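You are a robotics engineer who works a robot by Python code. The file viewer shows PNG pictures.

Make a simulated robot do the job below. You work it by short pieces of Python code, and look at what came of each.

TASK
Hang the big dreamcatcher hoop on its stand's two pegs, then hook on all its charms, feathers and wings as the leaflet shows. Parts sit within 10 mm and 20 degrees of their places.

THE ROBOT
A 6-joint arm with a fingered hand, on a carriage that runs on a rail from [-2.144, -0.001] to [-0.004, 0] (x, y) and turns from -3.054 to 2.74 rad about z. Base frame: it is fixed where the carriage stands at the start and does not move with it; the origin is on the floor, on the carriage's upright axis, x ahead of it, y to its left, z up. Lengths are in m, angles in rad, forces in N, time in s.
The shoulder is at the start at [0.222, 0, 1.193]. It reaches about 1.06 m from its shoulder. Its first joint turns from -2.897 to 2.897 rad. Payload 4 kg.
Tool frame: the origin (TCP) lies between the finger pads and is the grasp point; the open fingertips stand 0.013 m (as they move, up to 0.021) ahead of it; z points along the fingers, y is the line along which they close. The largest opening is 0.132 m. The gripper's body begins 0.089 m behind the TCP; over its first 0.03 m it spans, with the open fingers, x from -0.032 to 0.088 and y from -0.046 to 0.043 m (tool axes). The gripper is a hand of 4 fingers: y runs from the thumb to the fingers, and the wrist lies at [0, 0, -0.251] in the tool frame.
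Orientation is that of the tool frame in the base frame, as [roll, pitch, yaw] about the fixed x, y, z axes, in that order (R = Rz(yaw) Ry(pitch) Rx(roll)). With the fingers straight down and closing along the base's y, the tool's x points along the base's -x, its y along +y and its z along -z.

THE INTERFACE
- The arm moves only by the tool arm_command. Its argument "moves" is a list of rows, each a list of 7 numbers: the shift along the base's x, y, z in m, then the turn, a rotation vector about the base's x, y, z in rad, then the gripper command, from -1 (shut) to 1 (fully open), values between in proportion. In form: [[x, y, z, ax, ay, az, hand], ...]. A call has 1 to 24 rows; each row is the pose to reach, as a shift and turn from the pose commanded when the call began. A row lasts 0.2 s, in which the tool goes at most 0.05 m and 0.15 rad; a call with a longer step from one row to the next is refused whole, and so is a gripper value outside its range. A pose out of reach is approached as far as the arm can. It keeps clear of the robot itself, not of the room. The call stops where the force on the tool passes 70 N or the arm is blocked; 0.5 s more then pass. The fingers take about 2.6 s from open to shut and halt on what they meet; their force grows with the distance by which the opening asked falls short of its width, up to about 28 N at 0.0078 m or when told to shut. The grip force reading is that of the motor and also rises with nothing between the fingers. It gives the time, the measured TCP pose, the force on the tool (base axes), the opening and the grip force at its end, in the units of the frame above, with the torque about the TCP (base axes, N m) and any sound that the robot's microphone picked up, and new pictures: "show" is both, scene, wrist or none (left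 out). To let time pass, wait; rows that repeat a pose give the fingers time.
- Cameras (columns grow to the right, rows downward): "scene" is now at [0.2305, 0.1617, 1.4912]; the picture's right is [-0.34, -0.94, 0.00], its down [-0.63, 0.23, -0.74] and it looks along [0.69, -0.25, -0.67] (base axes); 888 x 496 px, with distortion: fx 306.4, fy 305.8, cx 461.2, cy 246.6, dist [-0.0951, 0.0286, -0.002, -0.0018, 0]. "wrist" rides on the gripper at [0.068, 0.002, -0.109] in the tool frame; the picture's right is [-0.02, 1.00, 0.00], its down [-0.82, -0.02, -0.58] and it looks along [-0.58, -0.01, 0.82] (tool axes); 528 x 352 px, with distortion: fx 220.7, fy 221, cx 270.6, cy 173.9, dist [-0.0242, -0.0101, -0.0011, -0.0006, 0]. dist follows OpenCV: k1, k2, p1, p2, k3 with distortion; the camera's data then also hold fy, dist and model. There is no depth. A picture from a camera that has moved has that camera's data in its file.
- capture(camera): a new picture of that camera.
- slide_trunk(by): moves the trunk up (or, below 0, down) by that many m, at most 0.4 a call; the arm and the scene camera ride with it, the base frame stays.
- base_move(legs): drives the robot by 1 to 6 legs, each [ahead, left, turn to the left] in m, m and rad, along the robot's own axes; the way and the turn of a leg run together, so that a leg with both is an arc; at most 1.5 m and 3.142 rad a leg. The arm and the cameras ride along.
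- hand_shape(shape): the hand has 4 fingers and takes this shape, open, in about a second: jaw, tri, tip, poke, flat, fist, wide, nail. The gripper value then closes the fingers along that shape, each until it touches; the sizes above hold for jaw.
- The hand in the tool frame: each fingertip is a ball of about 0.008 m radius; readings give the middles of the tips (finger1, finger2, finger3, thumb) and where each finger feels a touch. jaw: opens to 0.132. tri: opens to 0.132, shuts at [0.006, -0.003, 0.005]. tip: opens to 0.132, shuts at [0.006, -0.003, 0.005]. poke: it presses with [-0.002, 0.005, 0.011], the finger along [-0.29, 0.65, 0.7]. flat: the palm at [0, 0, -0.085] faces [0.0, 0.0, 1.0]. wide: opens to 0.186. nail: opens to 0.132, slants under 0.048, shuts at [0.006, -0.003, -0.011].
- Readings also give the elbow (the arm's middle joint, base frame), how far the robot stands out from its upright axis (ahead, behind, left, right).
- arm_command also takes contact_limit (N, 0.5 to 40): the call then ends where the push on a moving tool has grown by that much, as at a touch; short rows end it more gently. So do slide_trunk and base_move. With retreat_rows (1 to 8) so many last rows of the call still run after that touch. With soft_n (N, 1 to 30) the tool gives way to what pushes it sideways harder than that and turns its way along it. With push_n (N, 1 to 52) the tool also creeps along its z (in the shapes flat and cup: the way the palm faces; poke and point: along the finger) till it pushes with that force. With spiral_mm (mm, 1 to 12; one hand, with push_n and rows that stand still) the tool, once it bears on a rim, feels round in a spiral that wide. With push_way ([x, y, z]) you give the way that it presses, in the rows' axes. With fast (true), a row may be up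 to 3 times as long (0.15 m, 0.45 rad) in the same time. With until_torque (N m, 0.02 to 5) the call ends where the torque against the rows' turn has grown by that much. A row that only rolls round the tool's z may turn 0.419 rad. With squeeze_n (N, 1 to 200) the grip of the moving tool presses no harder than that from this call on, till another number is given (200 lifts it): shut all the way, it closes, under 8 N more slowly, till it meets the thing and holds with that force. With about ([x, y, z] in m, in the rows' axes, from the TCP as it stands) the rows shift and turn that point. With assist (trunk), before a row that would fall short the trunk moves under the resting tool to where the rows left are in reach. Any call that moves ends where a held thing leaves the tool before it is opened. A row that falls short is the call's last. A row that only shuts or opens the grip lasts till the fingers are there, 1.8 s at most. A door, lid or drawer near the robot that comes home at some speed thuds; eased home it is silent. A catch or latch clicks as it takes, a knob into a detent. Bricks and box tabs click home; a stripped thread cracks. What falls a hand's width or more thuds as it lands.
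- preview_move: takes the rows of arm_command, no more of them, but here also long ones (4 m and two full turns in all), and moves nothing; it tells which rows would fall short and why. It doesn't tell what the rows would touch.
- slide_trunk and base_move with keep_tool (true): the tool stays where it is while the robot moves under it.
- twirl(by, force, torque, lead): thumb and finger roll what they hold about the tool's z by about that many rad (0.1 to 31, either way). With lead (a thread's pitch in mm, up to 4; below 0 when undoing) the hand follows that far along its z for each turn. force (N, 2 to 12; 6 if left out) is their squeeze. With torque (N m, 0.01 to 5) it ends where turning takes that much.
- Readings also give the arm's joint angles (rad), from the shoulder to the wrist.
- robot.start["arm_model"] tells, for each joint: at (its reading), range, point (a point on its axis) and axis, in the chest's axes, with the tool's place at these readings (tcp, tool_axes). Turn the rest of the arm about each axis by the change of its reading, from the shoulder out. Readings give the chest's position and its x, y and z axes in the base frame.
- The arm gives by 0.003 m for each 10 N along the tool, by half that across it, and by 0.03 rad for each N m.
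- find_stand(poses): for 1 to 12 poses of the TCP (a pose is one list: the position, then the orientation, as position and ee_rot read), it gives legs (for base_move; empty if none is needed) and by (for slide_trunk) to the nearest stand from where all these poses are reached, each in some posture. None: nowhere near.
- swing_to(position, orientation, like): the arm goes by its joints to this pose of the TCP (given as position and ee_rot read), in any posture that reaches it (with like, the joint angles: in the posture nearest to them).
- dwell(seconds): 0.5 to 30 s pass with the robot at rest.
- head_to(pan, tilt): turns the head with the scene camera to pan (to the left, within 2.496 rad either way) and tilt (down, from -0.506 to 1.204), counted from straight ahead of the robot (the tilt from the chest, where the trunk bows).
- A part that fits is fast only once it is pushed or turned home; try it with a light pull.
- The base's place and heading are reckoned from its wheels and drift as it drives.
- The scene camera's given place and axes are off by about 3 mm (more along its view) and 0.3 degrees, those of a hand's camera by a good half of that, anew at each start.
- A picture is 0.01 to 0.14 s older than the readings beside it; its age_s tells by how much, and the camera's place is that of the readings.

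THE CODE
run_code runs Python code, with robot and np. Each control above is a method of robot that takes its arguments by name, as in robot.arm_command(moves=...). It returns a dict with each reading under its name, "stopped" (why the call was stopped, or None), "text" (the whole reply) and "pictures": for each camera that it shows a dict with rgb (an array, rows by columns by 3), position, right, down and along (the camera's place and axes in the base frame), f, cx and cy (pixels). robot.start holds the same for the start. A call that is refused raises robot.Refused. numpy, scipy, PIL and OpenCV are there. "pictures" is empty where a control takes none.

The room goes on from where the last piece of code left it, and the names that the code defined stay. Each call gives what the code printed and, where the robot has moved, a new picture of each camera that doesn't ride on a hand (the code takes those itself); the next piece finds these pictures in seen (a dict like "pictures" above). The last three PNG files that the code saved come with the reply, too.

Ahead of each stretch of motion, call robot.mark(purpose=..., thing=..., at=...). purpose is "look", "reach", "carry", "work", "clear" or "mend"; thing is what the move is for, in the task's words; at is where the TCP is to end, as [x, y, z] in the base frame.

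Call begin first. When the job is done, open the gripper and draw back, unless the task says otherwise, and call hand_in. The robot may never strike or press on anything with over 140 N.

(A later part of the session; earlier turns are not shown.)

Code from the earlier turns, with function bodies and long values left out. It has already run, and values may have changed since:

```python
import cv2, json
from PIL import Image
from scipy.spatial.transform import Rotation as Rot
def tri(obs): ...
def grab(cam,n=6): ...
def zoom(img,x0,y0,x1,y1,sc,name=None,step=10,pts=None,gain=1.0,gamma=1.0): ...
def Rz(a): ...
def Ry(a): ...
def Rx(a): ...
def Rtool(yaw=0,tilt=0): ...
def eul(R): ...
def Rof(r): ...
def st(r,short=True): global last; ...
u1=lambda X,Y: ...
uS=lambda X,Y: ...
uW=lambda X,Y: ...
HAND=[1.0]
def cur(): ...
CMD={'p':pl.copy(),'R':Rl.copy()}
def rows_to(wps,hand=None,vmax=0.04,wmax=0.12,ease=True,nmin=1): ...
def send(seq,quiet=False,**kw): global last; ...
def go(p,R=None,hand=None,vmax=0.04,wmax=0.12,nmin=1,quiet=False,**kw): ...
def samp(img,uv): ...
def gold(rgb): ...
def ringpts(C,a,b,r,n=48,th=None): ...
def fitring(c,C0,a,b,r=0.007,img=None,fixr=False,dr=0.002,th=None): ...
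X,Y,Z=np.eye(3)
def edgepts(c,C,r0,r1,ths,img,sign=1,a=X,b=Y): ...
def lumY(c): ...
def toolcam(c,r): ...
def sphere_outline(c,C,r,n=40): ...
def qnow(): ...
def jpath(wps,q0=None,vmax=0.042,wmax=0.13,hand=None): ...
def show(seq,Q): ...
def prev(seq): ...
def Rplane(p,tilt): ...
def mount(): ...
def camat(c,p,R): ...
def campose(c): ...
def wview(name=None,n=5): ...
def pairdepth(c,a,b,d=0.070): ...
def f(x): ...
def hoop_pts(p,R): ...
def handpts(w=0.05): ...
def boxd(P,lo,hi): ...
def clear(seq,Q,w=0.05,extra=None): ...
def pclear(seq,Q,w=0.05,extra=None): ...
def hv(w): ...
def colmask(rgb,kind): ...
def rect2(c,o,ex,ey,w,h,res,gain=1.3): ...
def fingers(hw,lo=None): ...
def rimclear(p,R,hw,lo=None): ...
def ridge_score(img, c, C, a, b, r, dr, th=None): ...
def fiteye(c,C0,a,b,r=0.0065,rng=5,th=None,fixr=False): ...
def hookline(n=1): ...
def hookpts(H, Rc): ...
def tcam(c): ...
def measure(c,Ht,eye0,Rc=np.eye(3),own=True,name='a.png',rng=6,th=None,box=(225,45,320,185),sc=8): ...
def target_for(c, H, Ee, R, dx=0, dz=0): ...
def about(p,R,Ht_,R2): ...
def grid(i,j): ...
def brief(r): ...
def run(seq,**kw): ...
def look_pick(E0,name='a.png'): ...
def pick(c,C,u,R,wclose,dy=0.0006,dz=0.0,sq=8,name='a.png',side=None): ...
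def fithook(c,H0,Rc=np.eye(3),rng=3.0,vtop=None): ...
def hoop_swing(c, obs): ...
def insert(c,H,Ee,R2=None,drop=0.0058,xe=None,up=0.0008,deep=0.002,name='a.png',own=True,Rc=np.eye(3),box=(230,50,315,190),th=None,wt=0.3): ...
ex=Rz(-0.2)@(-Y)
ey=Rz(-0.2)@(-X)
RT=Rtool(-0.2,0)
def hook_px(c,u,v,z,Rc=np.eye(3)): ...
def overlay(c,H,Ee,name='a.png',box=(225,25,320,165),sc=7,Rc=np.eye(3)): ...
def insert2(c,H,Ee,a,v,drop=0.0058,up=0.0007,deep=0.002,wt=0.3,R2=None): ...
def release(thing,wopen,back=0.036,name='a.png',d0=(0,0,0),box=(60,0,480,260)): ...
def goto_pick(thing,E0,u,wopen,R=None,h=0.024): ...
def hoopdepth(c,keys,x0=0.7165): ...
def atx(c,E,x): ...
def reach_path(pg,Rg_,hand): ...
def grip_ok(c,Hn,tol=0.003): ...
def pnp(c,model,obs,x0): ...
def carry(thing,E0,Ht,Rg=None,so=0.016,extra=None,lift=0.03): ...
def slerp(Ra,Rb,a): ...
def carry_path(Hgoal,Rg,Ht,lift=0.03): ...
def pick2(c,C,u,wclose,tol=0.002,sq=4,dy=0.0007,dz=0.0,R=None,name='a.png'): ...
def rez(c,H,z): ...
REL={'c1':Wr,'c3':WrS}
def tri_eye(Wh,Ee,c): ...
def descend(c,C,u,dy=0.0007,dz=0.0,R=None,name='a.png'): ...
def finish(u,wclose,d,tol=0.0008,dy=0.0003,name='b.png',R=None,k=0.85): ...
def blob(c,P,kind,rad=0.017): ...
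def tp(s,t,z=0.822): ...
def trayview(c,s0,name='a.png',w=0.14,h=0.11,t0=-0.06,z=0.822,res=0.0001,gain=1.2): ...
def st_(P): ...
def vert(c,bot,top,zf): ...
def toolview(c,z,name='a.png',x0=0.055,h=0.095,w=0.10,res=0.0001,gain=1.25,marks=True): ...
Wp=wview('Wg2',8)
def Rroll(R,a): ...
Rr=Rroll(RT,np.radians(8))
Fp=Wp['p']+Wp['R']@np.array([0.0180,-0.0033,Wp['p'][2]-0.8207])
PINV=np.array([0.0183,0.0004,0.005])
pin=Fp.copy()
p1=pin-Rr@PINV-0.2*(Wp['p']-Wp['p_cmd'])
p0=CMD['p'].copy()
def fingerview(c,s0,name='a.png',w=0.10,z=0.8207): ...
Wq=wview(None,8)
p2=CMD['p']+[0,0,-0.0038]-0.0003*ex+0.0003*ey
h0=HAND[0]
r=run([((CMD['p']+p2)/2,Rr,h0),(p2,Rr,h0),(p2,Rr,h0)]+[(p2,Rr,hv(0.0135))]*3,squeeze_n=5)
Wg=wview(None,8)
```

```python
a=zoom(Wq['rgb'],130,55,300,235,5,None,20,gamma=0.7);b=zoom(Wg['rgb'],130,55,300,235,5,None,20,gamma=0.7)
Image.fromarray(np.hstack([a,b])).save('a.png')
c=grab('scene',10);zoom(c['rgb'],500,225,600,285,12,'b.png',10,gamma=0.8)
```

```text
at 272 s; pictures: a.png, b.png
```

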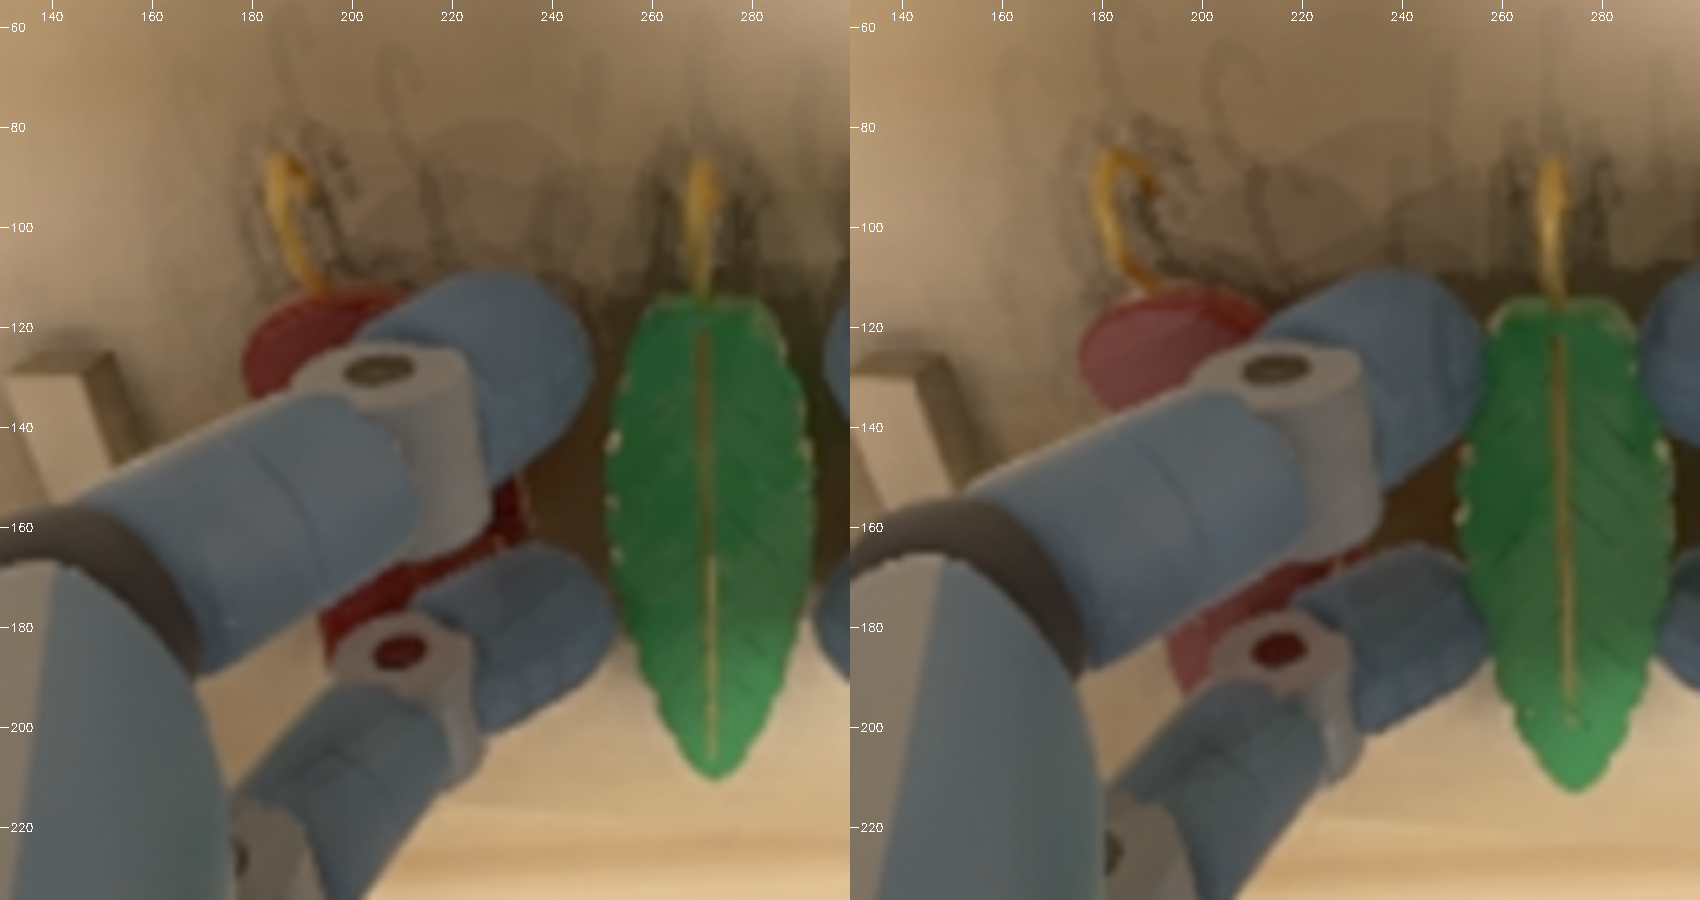

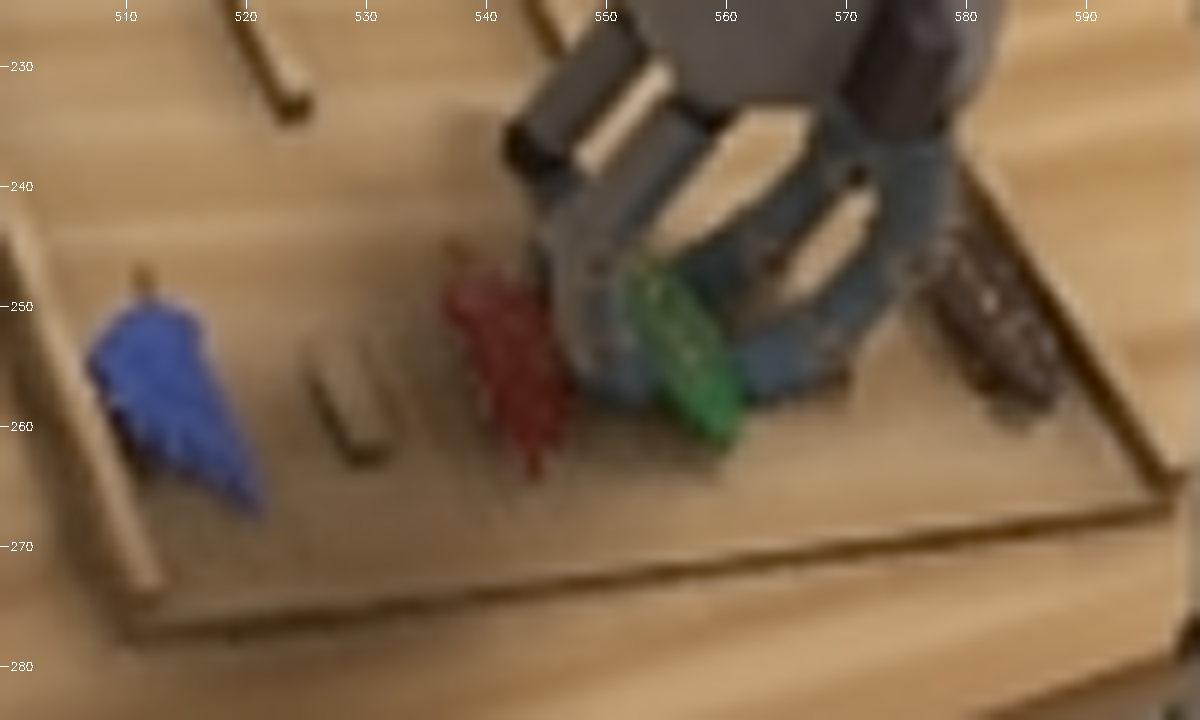

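```python
H,_=measure(Wg,np.array([0.037,0.0008,0.007]),None,own=False,name=None)
Ht=H.copy();E0=np.array([0.718,-0.1115,0.9523])
Eo,ro,so_=fiteye(REL['c2c'],E0,Y,Z,rng=5);print(Eo,ro,so_)
Eo2,ro,so_=fiteye(REL['c4b'],E0,Y,Z,rng=5);print(Eo2,ro,so_)
E0=np.array([0.718,Eo[1],0.9525])
FEA=np.array([[-0.047,0,0.007,0.005],[0.0,0,0.007,0.004]])
Wh=carry('green feather',E0,Ht,so=0.018,extra=FEA)
print(last['joint angles'],last['touch'])
H,Ee=measure(Wh,Ht,E0,box=(228,45,318,185),sc=7,own=False)
P=tri_eye(Wh,Ee,REL['c2c'])
```

```text
top px [269.6  86.9]
hook [0.0373 0.0006 0.007 ] dH mm [ 0.3 -0.2  0. ] scores 0.79 0.27
[ 0.718  -0.1126  0.9515] 0.0065885821422445225 0.8021042943000793
[ 0.718  -0.111   0.9516] 0.006499811971188432 0.5500030517578125
20 every row is in reach fi dream [166, 162, 148, 134, 124, 113, 103, 95, 87, 78, 68, 54, 42, 36, 33, 31, 14, 2]
t 276.8 stop None p [0.693, -0.1114, 0.9168] err [0.  0.6 1.6] F [0.0, 0.5, 0.3] w 0.0202 gf 3.9 touch [[0.0162, 0.0094, 0.005], [-0.0174, 0.0127, 0.0047], [-0.0163, -0.0111, 0.0052], [0.0159, -0.0098, 0.0041]] ch [0.0705, 0.0005, 1.1929] []
[[0.0183, 0.0162, 0.0042], [-0.0181, 0.0187, 0.0046], [-0.0181, -0.0176, 0.0054], [0.019, -0.0158, 0.0043]]
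pose-cmd [-0.5  0.2  0.3] [0.  0.6 1.6]
[0.293, 1.239, 0.0, 2.075, -0.304, -1.738, 1.518] [[0.0162, 0.0094, 0.005], [-0.0174, 0.0127, 0.0047], [-0.0163, -0.0111, 0.0052], [0.0159, -0.0098, 0.0041]]
  top px [270.1  86.4]
hook [0.0375 0.0009 0.007 ] dH mm [0.2 0.3 0. ] scores 0.63 0.27
target eye [ 0.718  -0.1127  0.9522] 0.0065 0.61 shift mm [ 0.  -0.  -0.3]
eye-hook mm [18.3 -0.2 -1.5]
tri [ 0.7183 -0.1127  0.9518] [array([0.12, 0.6 ]), array([ 0.  , -0.58])] 0.8
at 277 s; pictures: scene, a.png
```

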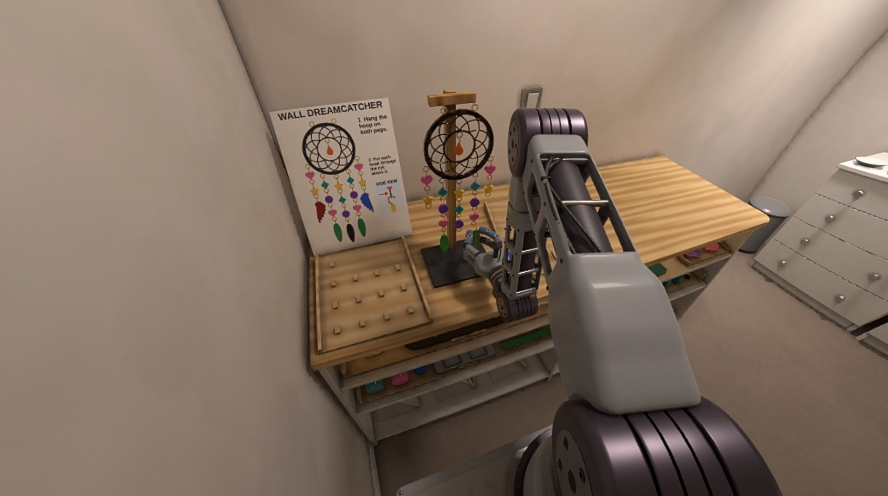

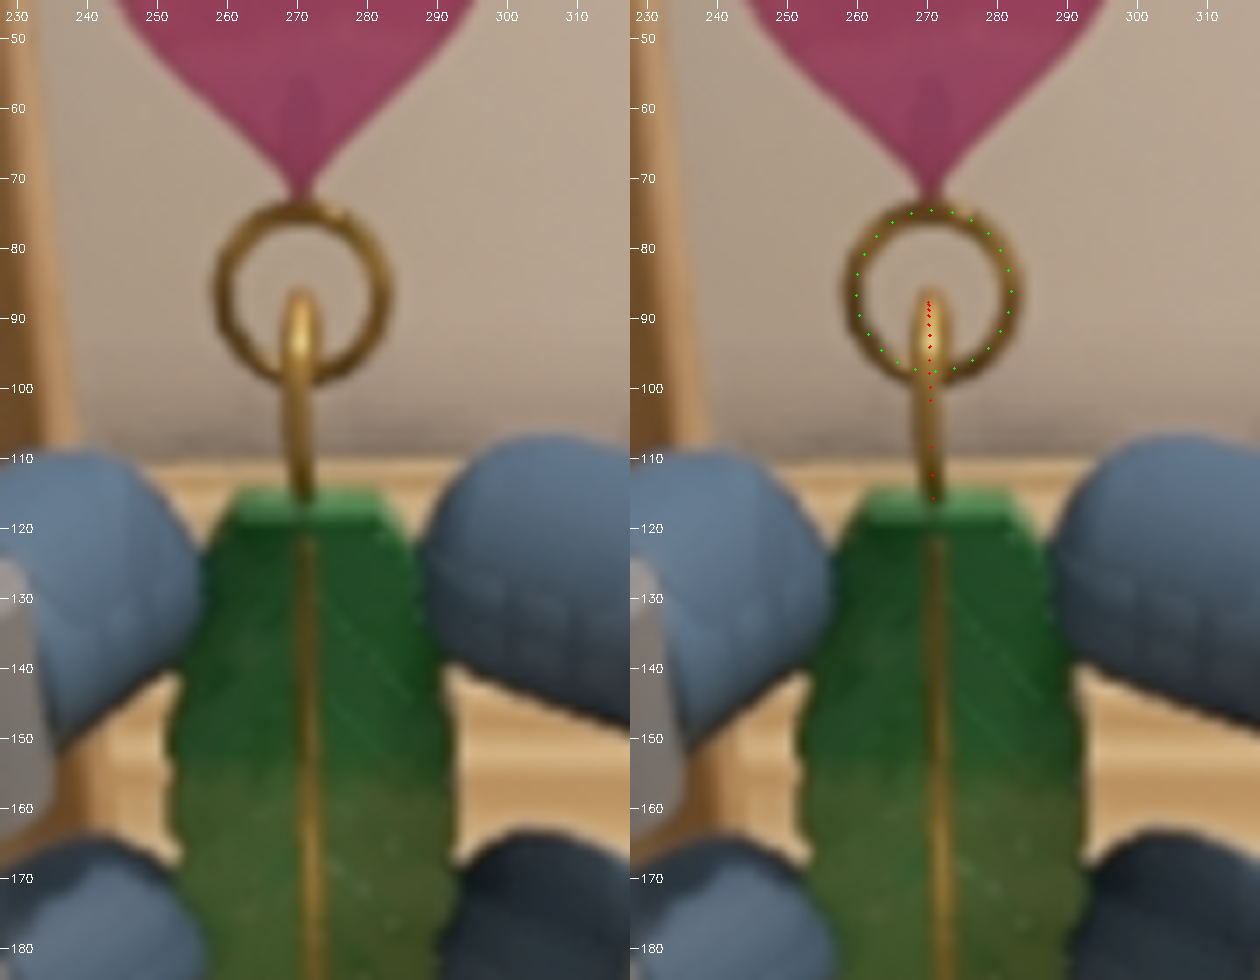

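```python
Ee=atx(Wh,Ee,0.718)
Wi=insert2(Wh,H,Ee,X,Z,drop=0.006)
_=measure(Wi,H,Ee,box=(228,35,318,175),sc=7,rng=4,own=False)
```

```text
t 278.9 stop None p [0.7109, -0.1119, 0.9084] err [-0.8 -0.  -0.2] F [-0.3, -0.3, 0.0] w 0.0196 gf 3.0 touch [[0.0162, 0.011, 0.0053], [-0.0174, 0.0117, 0.0045], [-0.0179, -0.0115, 0.0057], [0.0157, -0.0098, 0.0037]] ch [0.0705, 0.0005, 1.1929] []
  top px [268.6  86.6]
hook [0.0374 0.0001 0.007 ] dH mm [-0.1 -0.8  0. ] scores 0.35 0.26
target eye [ 0.718  -0.1124  0.9512] 0.0066 0.79 shift mm [ 0.   0.2 -0.9]
eye-hook mm [-0.3 -1.   6. ]
at 279 s; pictures: scene, a.png
```

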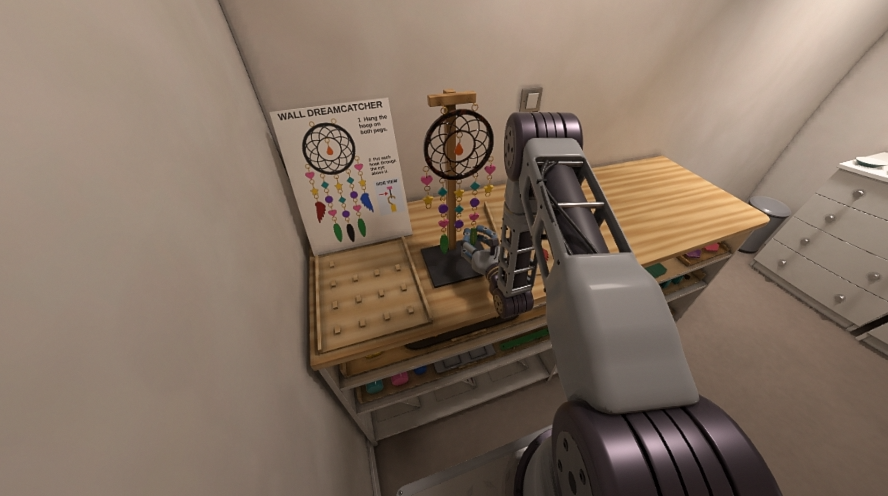

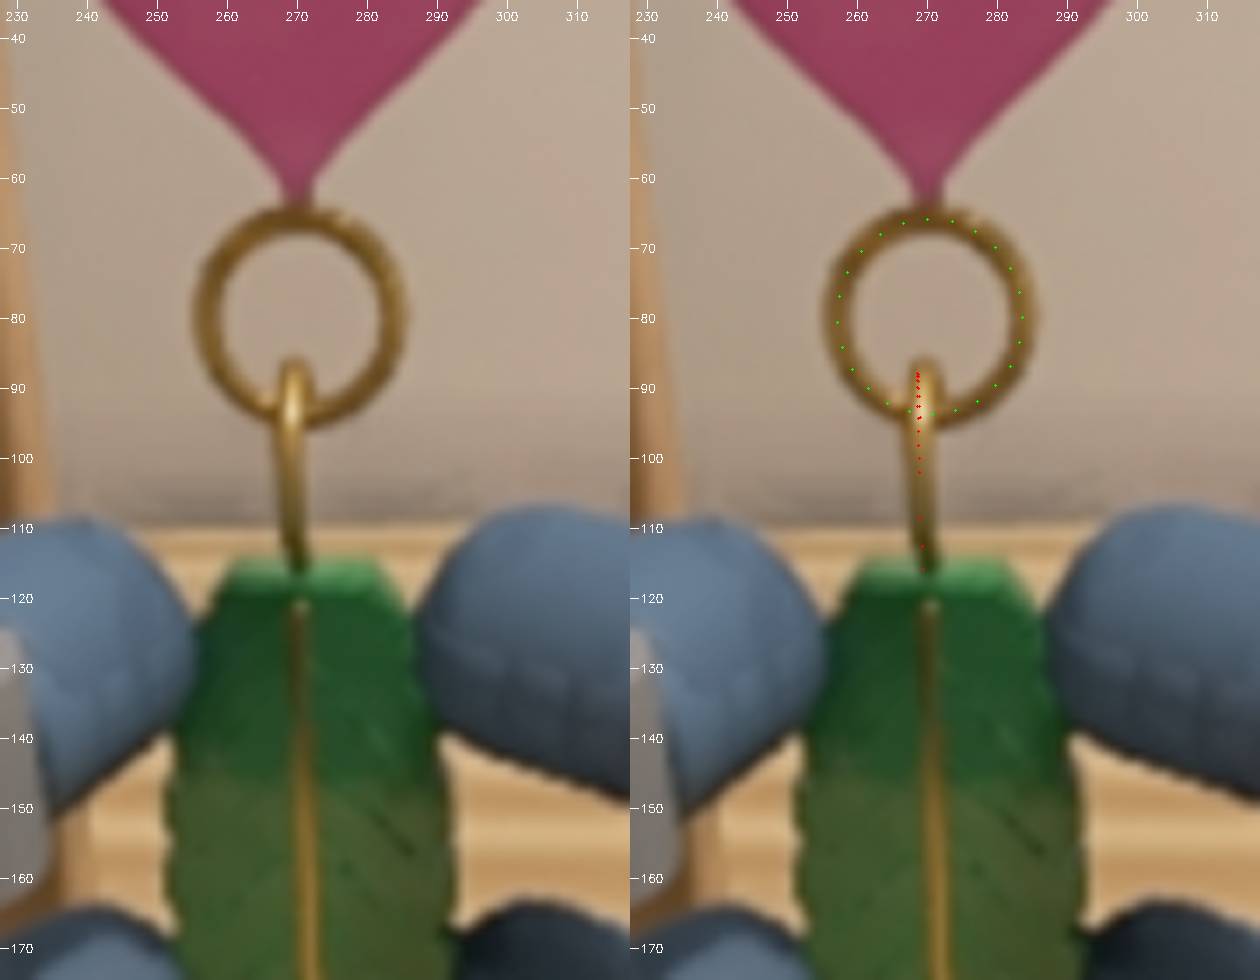

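```python
Wr=release('green feather',0.031,name='b.png');REL['c4c']=Wr
print(last.get('touch'))
c=grab('scene',10);zoom(c['rgb'],480,215,600,285,10,'a.png',10,gamma=0.8)
```

```text
t 281.2 stop None p [0.6753, -0.1115, 0.9098] err [-0.4  0.4  1.2] F [-0.3, -0.2, -0.2] w 0.0311 gf 0.1 touch None ch [0.0706, 0.0005, 1.1928] []
None
at 281 s; pictures: scene, b.png, a.png
```

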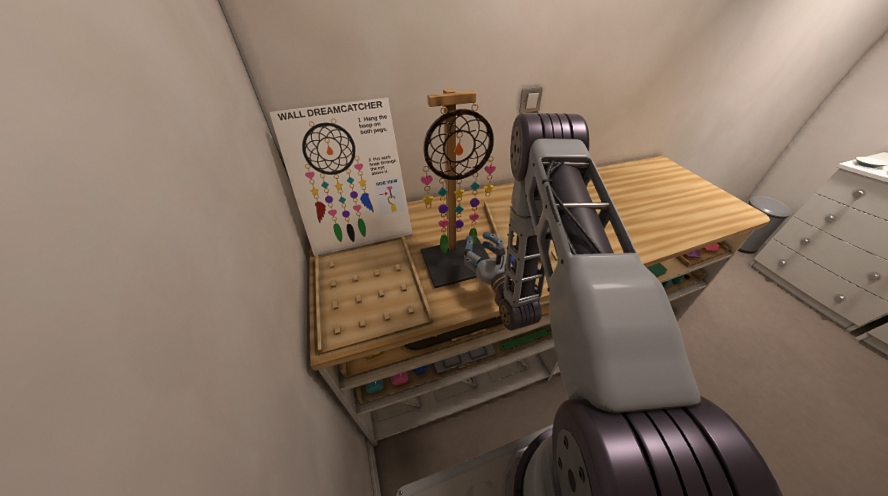

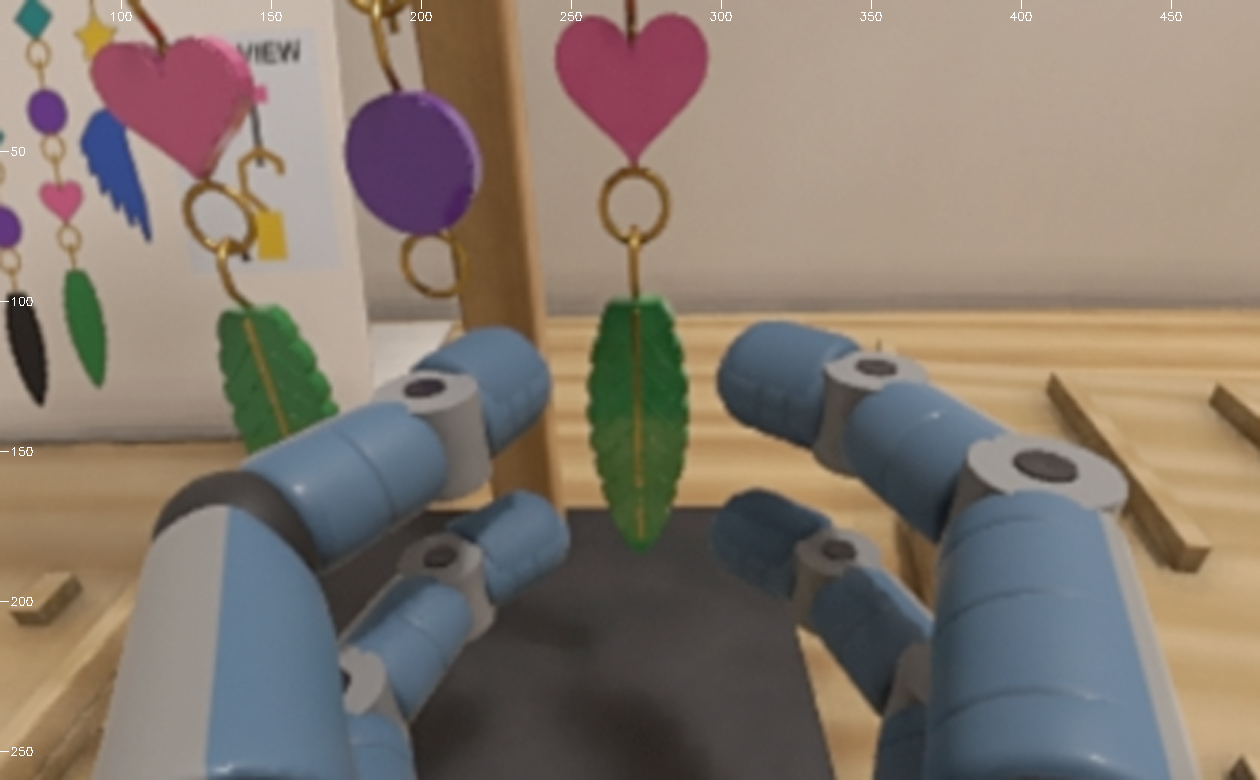

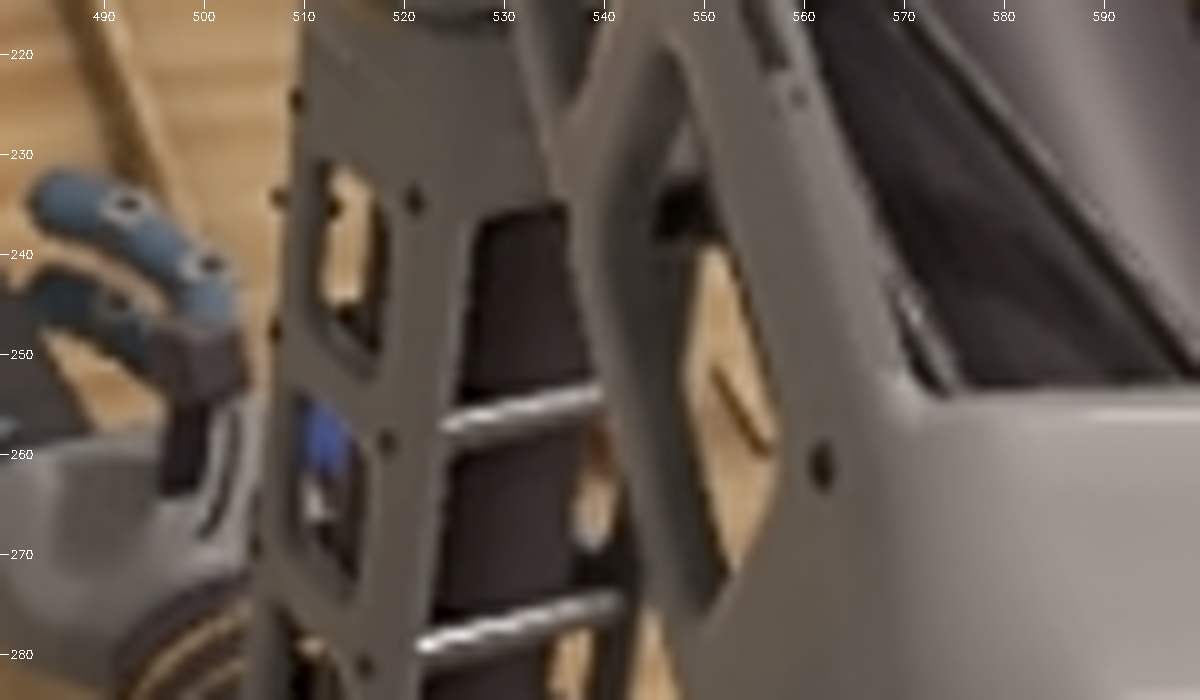

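```python
goto_pick('red wing',tp(-0.0895,-0.027,0.8207),0.0,0.036,R=RT,h=0.026)
Wp=wview('Ww1',10);print((Wp['p']-Wp['p_cmd'])*1e3,last['fingertips'])
_=fingerview(Wp,-0.0895,w=0.10)
_=trayview(Wp,-0.1796,'b.png',w=0.10,z=0.8207,gain=1.4)
Image.fromarray(cv2.resize(Wp['rgb'],None,fx=2.5,fy=2.5,interpolation=cv2.INTER_CUBIC)).save('c.png')
```

```text
17 every row is in reach fi {'dream': 14, 'table': 11}
t 285.0 stop None p [0.6521, -0.33, 0.8532] err [-0.2 -2.   1.5] F [-1.0, -1.3, 0.9] w 0.0367 gf 0.0 touch None ch [0.0704, 0.0005, 1.1929] []
[-0.1492 -1.8992  1.436 ] [[0.0177, 0.0262, 0.0049], [-0.0168, 0.0261, 0.0044], [-0.0178, -0.0263, 0.0054], [0.0192, -0.0257, 0.0049]]
  tip s,t,h 28.7 -26.7 27.6
  tip s,t,h 28.6 7.8 28.0
  tip s,t,h -23.8 8.9 27.0
  tip s,t,h -23.2 -28.1 27.6
at 285 s; pictures: scene, a.png, b.png, c.png
```

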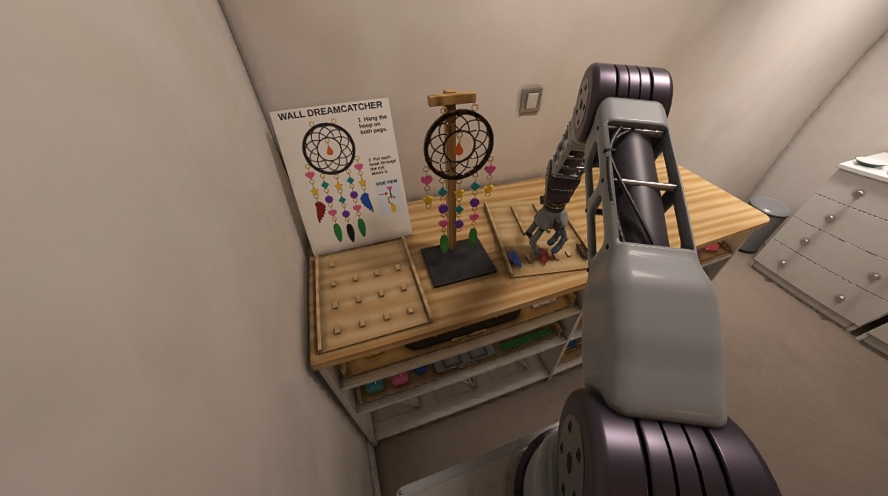

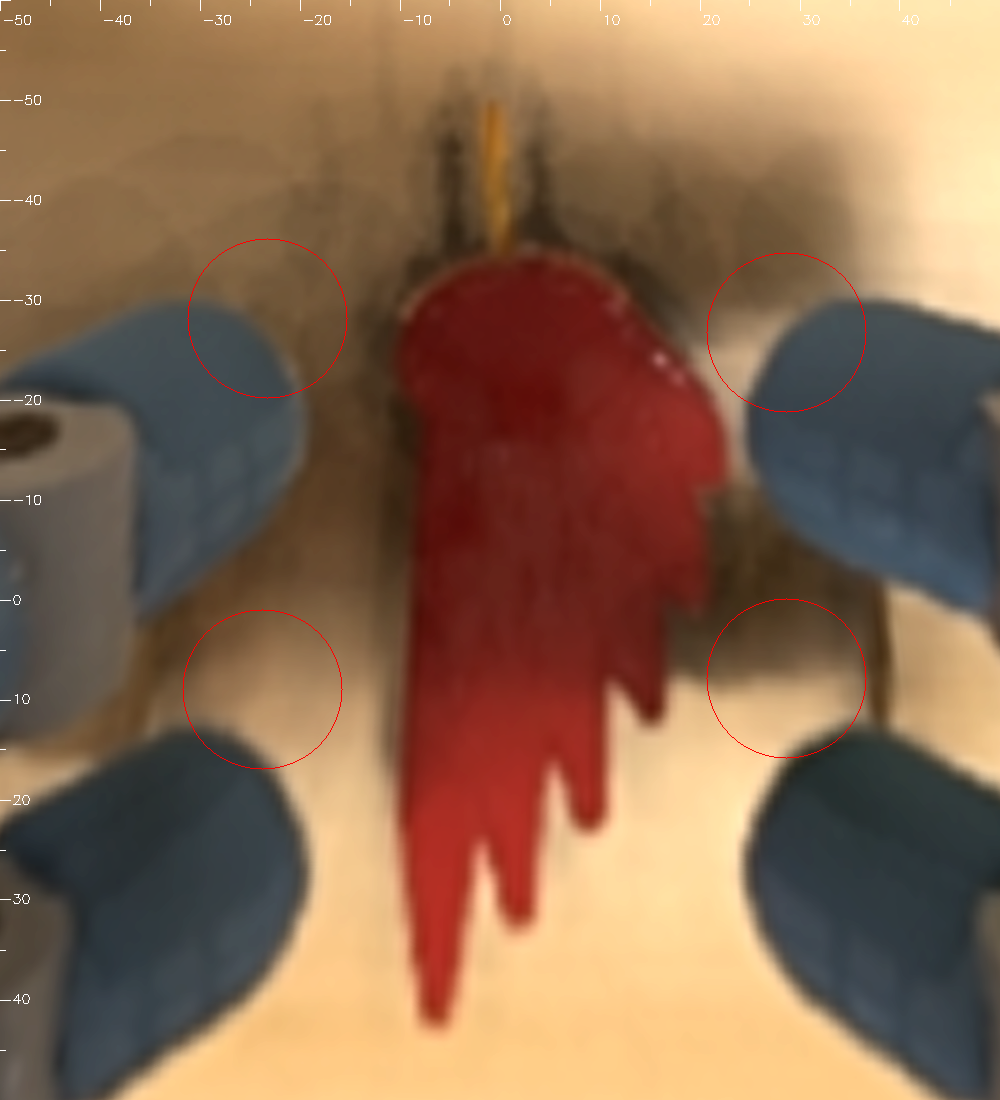

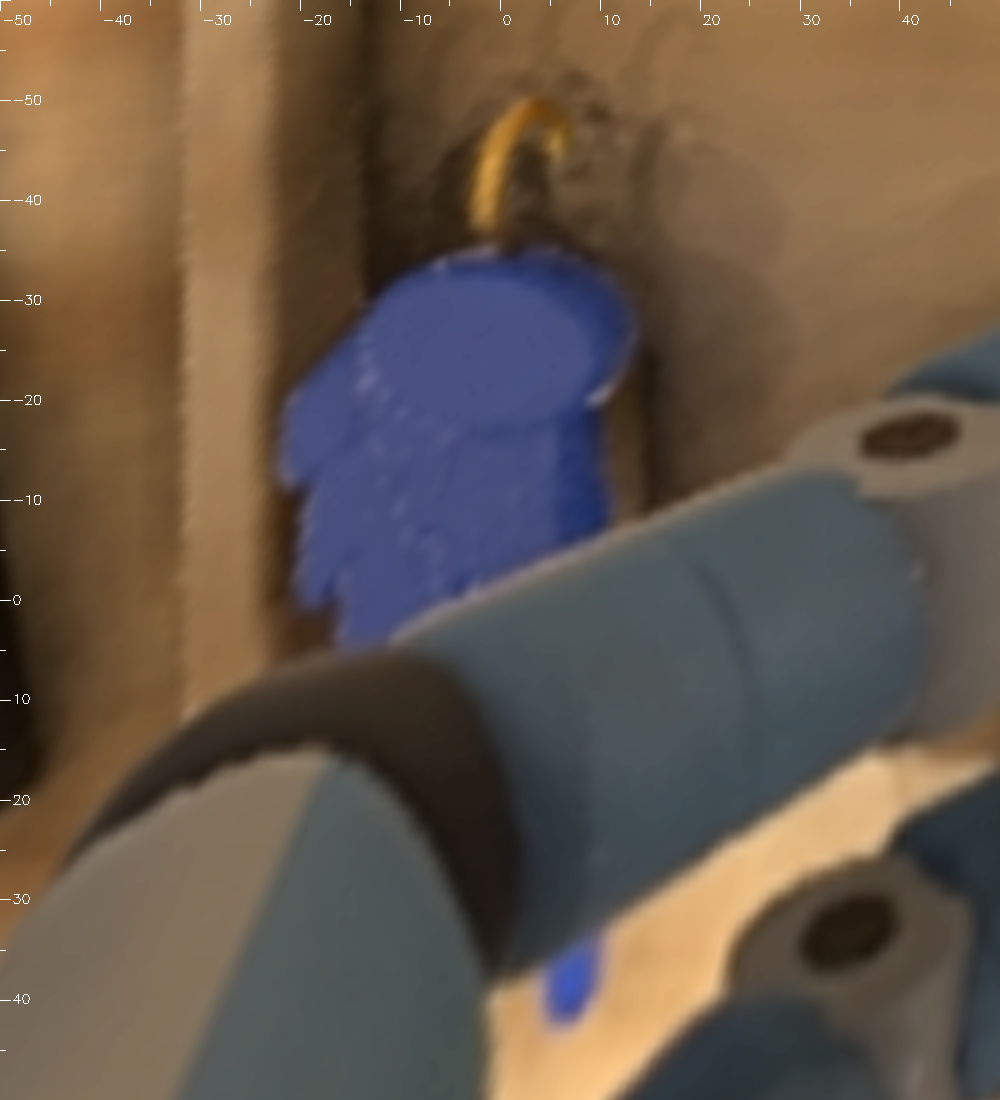

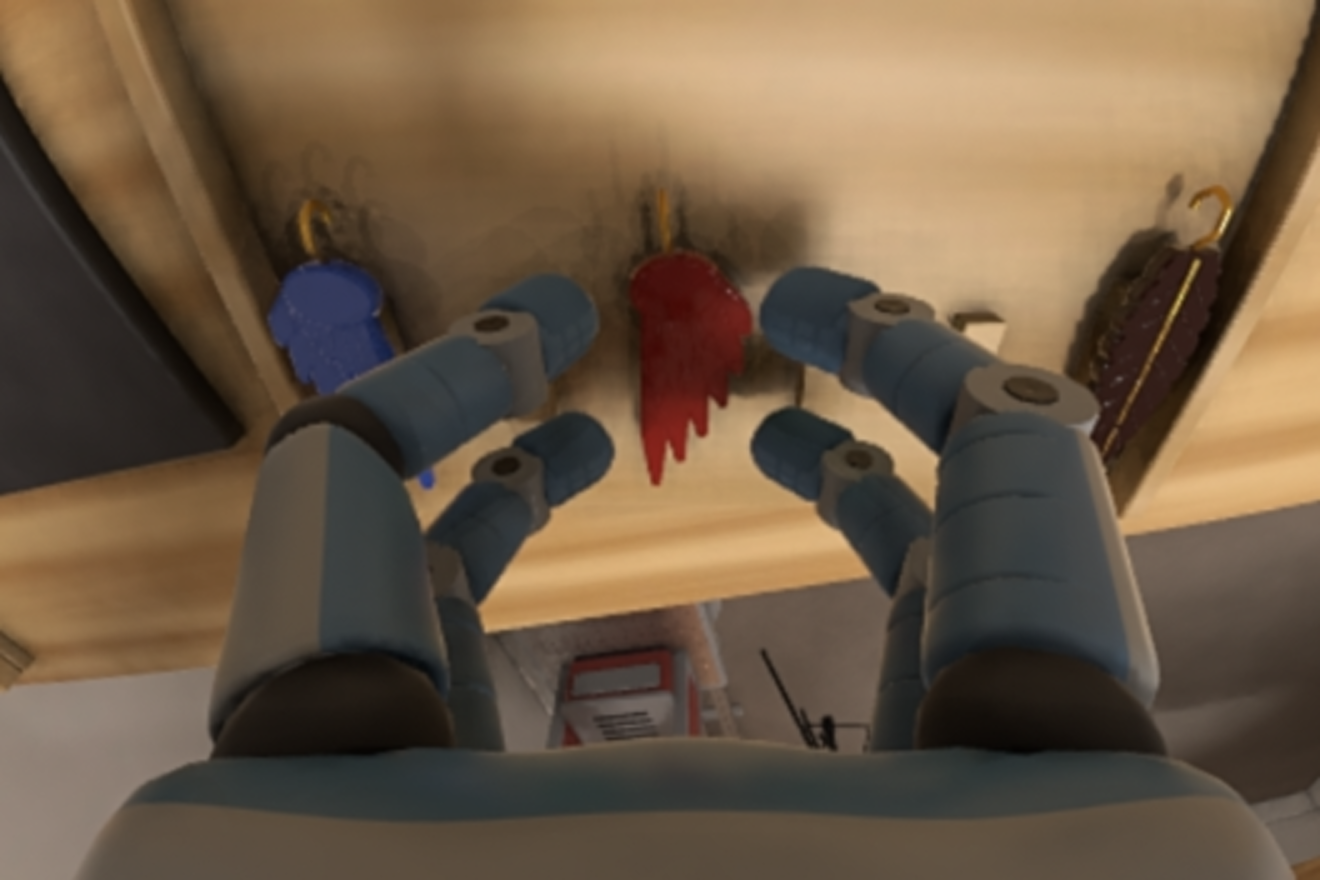

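```python
WOUT=np.array([(-10.5,-25),(-9.8,-21),(-8.3,-18),(-8.6,-5),(-9.5,10),(-10.1,22),(-9.2,33),(-7.8,42),(-5.3,42),(-2.2,24),(0.3,33),(3.3,32.5),(5.3,16),(7.3,22.5),(10.4,22),(10.8,8),(14,12.4),(16.4,11.5),(16.7,0.5),(19.8,1.5),(20.8,-3),(20,-10.5),(22.4,-12),(22.4,-16),(21,-20),(17,-25),(12,-31),(7,-34),(2,-34.7),(-3,-33.7),(-8,-30.3)])
x_,y_=WOUT.T;cr=x_*np.roll(y_,-1)-np.roll(x_,-1)*y_;A_=cr.sum()/2;print('area',A_,'com',((x_+np.roll(x_,-1))*cr).sum()/6/A_,((y_+np.roll(y_,-1))*cr).sum()/6/A_)
pin=tp(-0.0895+0.0037,-0.0272,0.8205)
p1=pin-RT@np.array([0.0183,0.0006,0.005])-0.3*(Wp['p']-Wp['p_cmd'])
h0=HAND[0]
seq=rows_to([(p1,RT)],vmax=0.011);seq=seq[:-1]+[(p1+[0,0,0.0015],RT,h0),(p1,RT,h0)]
run(seq);Wq=wview(None,6);print((Wq['p']-Wq['p_cmd'])*1e3);_=fingerview(Wq,-0.0895,w=0.10)
```

```text
area -1595.72 com 3.3945223263897595 -2.9502527594649024
t 286.2 stop None p [0.6512, -0.3306, 0.8253] err [-0.7 -0.1  0.2] F [0.8, 0.3, -0.1] w 0.0367 gf 0.2 touch None ch [0.0705, 0.0005, 1.1928] []
[-0.9911 -0.156   0.3839]
  tip s,t,h 29.7 -25.6 0.0
  tip s,t,h 29.6 8.9 0.3
  tip s,t,h -22.8 9.9 -0.8
  tip s,t,h -22.2 -27.1 -0.1
at 286 s; pictures: scene, a.png
```

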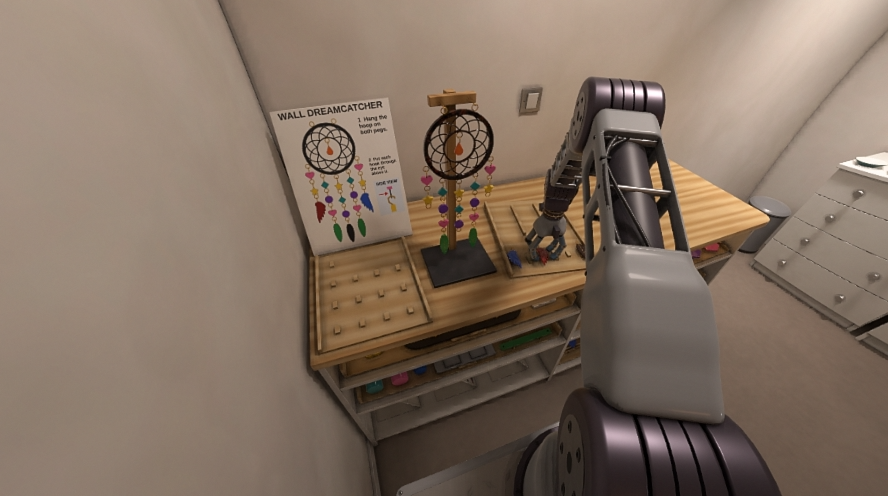

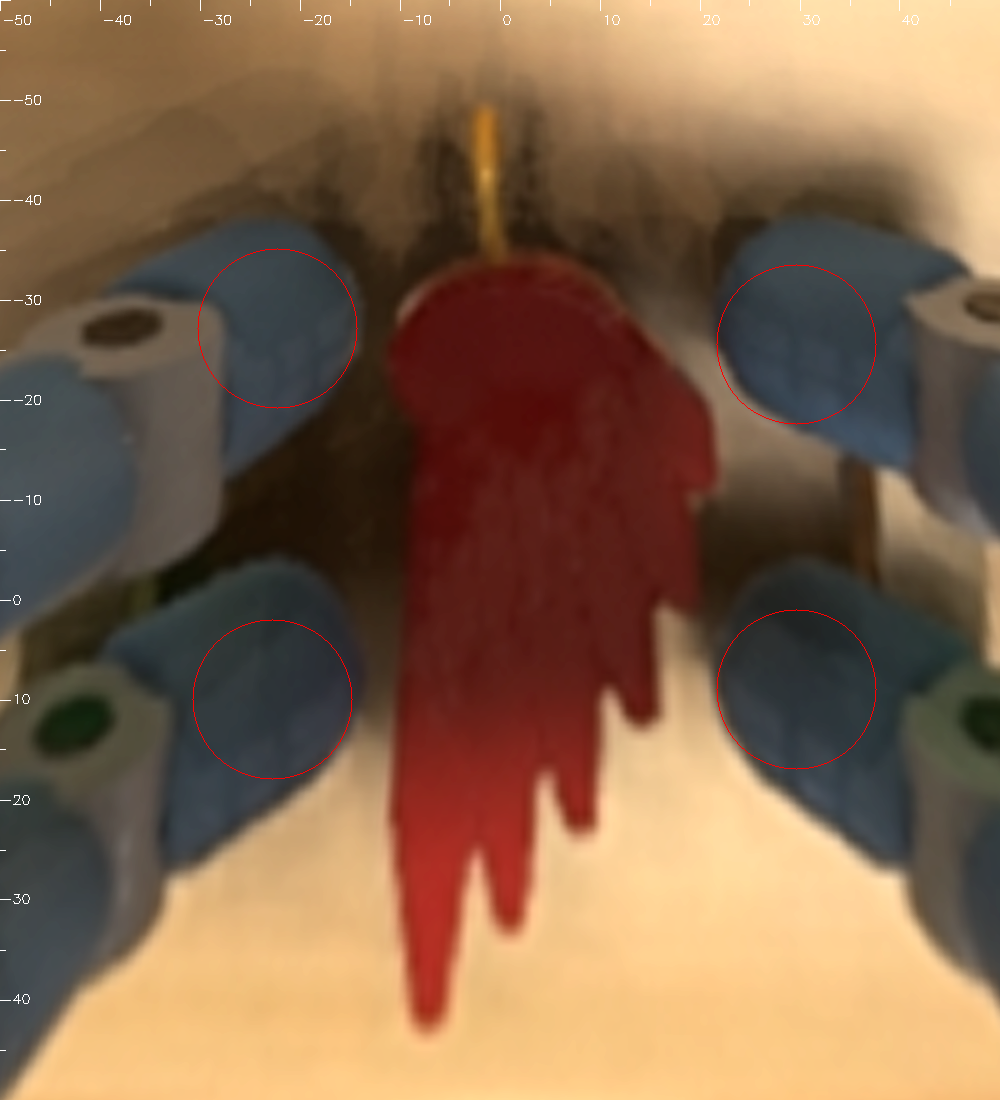

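```python
r=run([(CMD['p'].copy(),RT,hv(0.0215))]*3,squeeze_n=5);print(r['fingertips'])
Wg=wview(None,8);im=fingerview(Wg,-0.0895,None,w=0.10)
for f in last['touch']:
    if f:
        q=st_(Wg['p']+Wg['R']@(np.array(f)+[0,0.0006,0]));print('touch',q+[89.5,0,0]);cv2.circle(im,(int((q[0]+89.5+50)*10),int((q[1]+60)*10)),6,(255,255,0),-1)
Image.fromarray(im).save('a.png')
```

```text
t 287.4 stop None p [0.6511, -0.3306, 0.8253] err [-0.8 -0.1  0.2] F [-0.5, 0.0, -0.2] w 0.0285 gf 5.0 touch [[0.0135, 0.0136, 0.0036], [-0.0169, 0.014, 0.0047], [-0.0186, -0.0135, 0.0049], [0.0167, -0.0149, 0.004]] ch [0.0705, 0.0005, 1.1928] []
[[0.0183, 0.019, 0.0036], [-0.0176, 0.0193, 0.0049], [-0.0173, -0.0201, 0.0057], [0.0182, -0.0215, 0.0046]]
  tip s,t,h 22.4 -26.2 1.3
  tip s,t,h 22.8 9.7 -0.2
  tip s,t,h -16.6 9.4 -1.1
  tip s,t,h -18.1 -26.1 0.2
touch [ 17.  -21.4 821.9]
touch [ 17.5   9.  820.7]
touch [-10.   10.7 820.4]
touch [-11.5 -24.6 821.5]
at 287 s; pictures: scene, a.png
```

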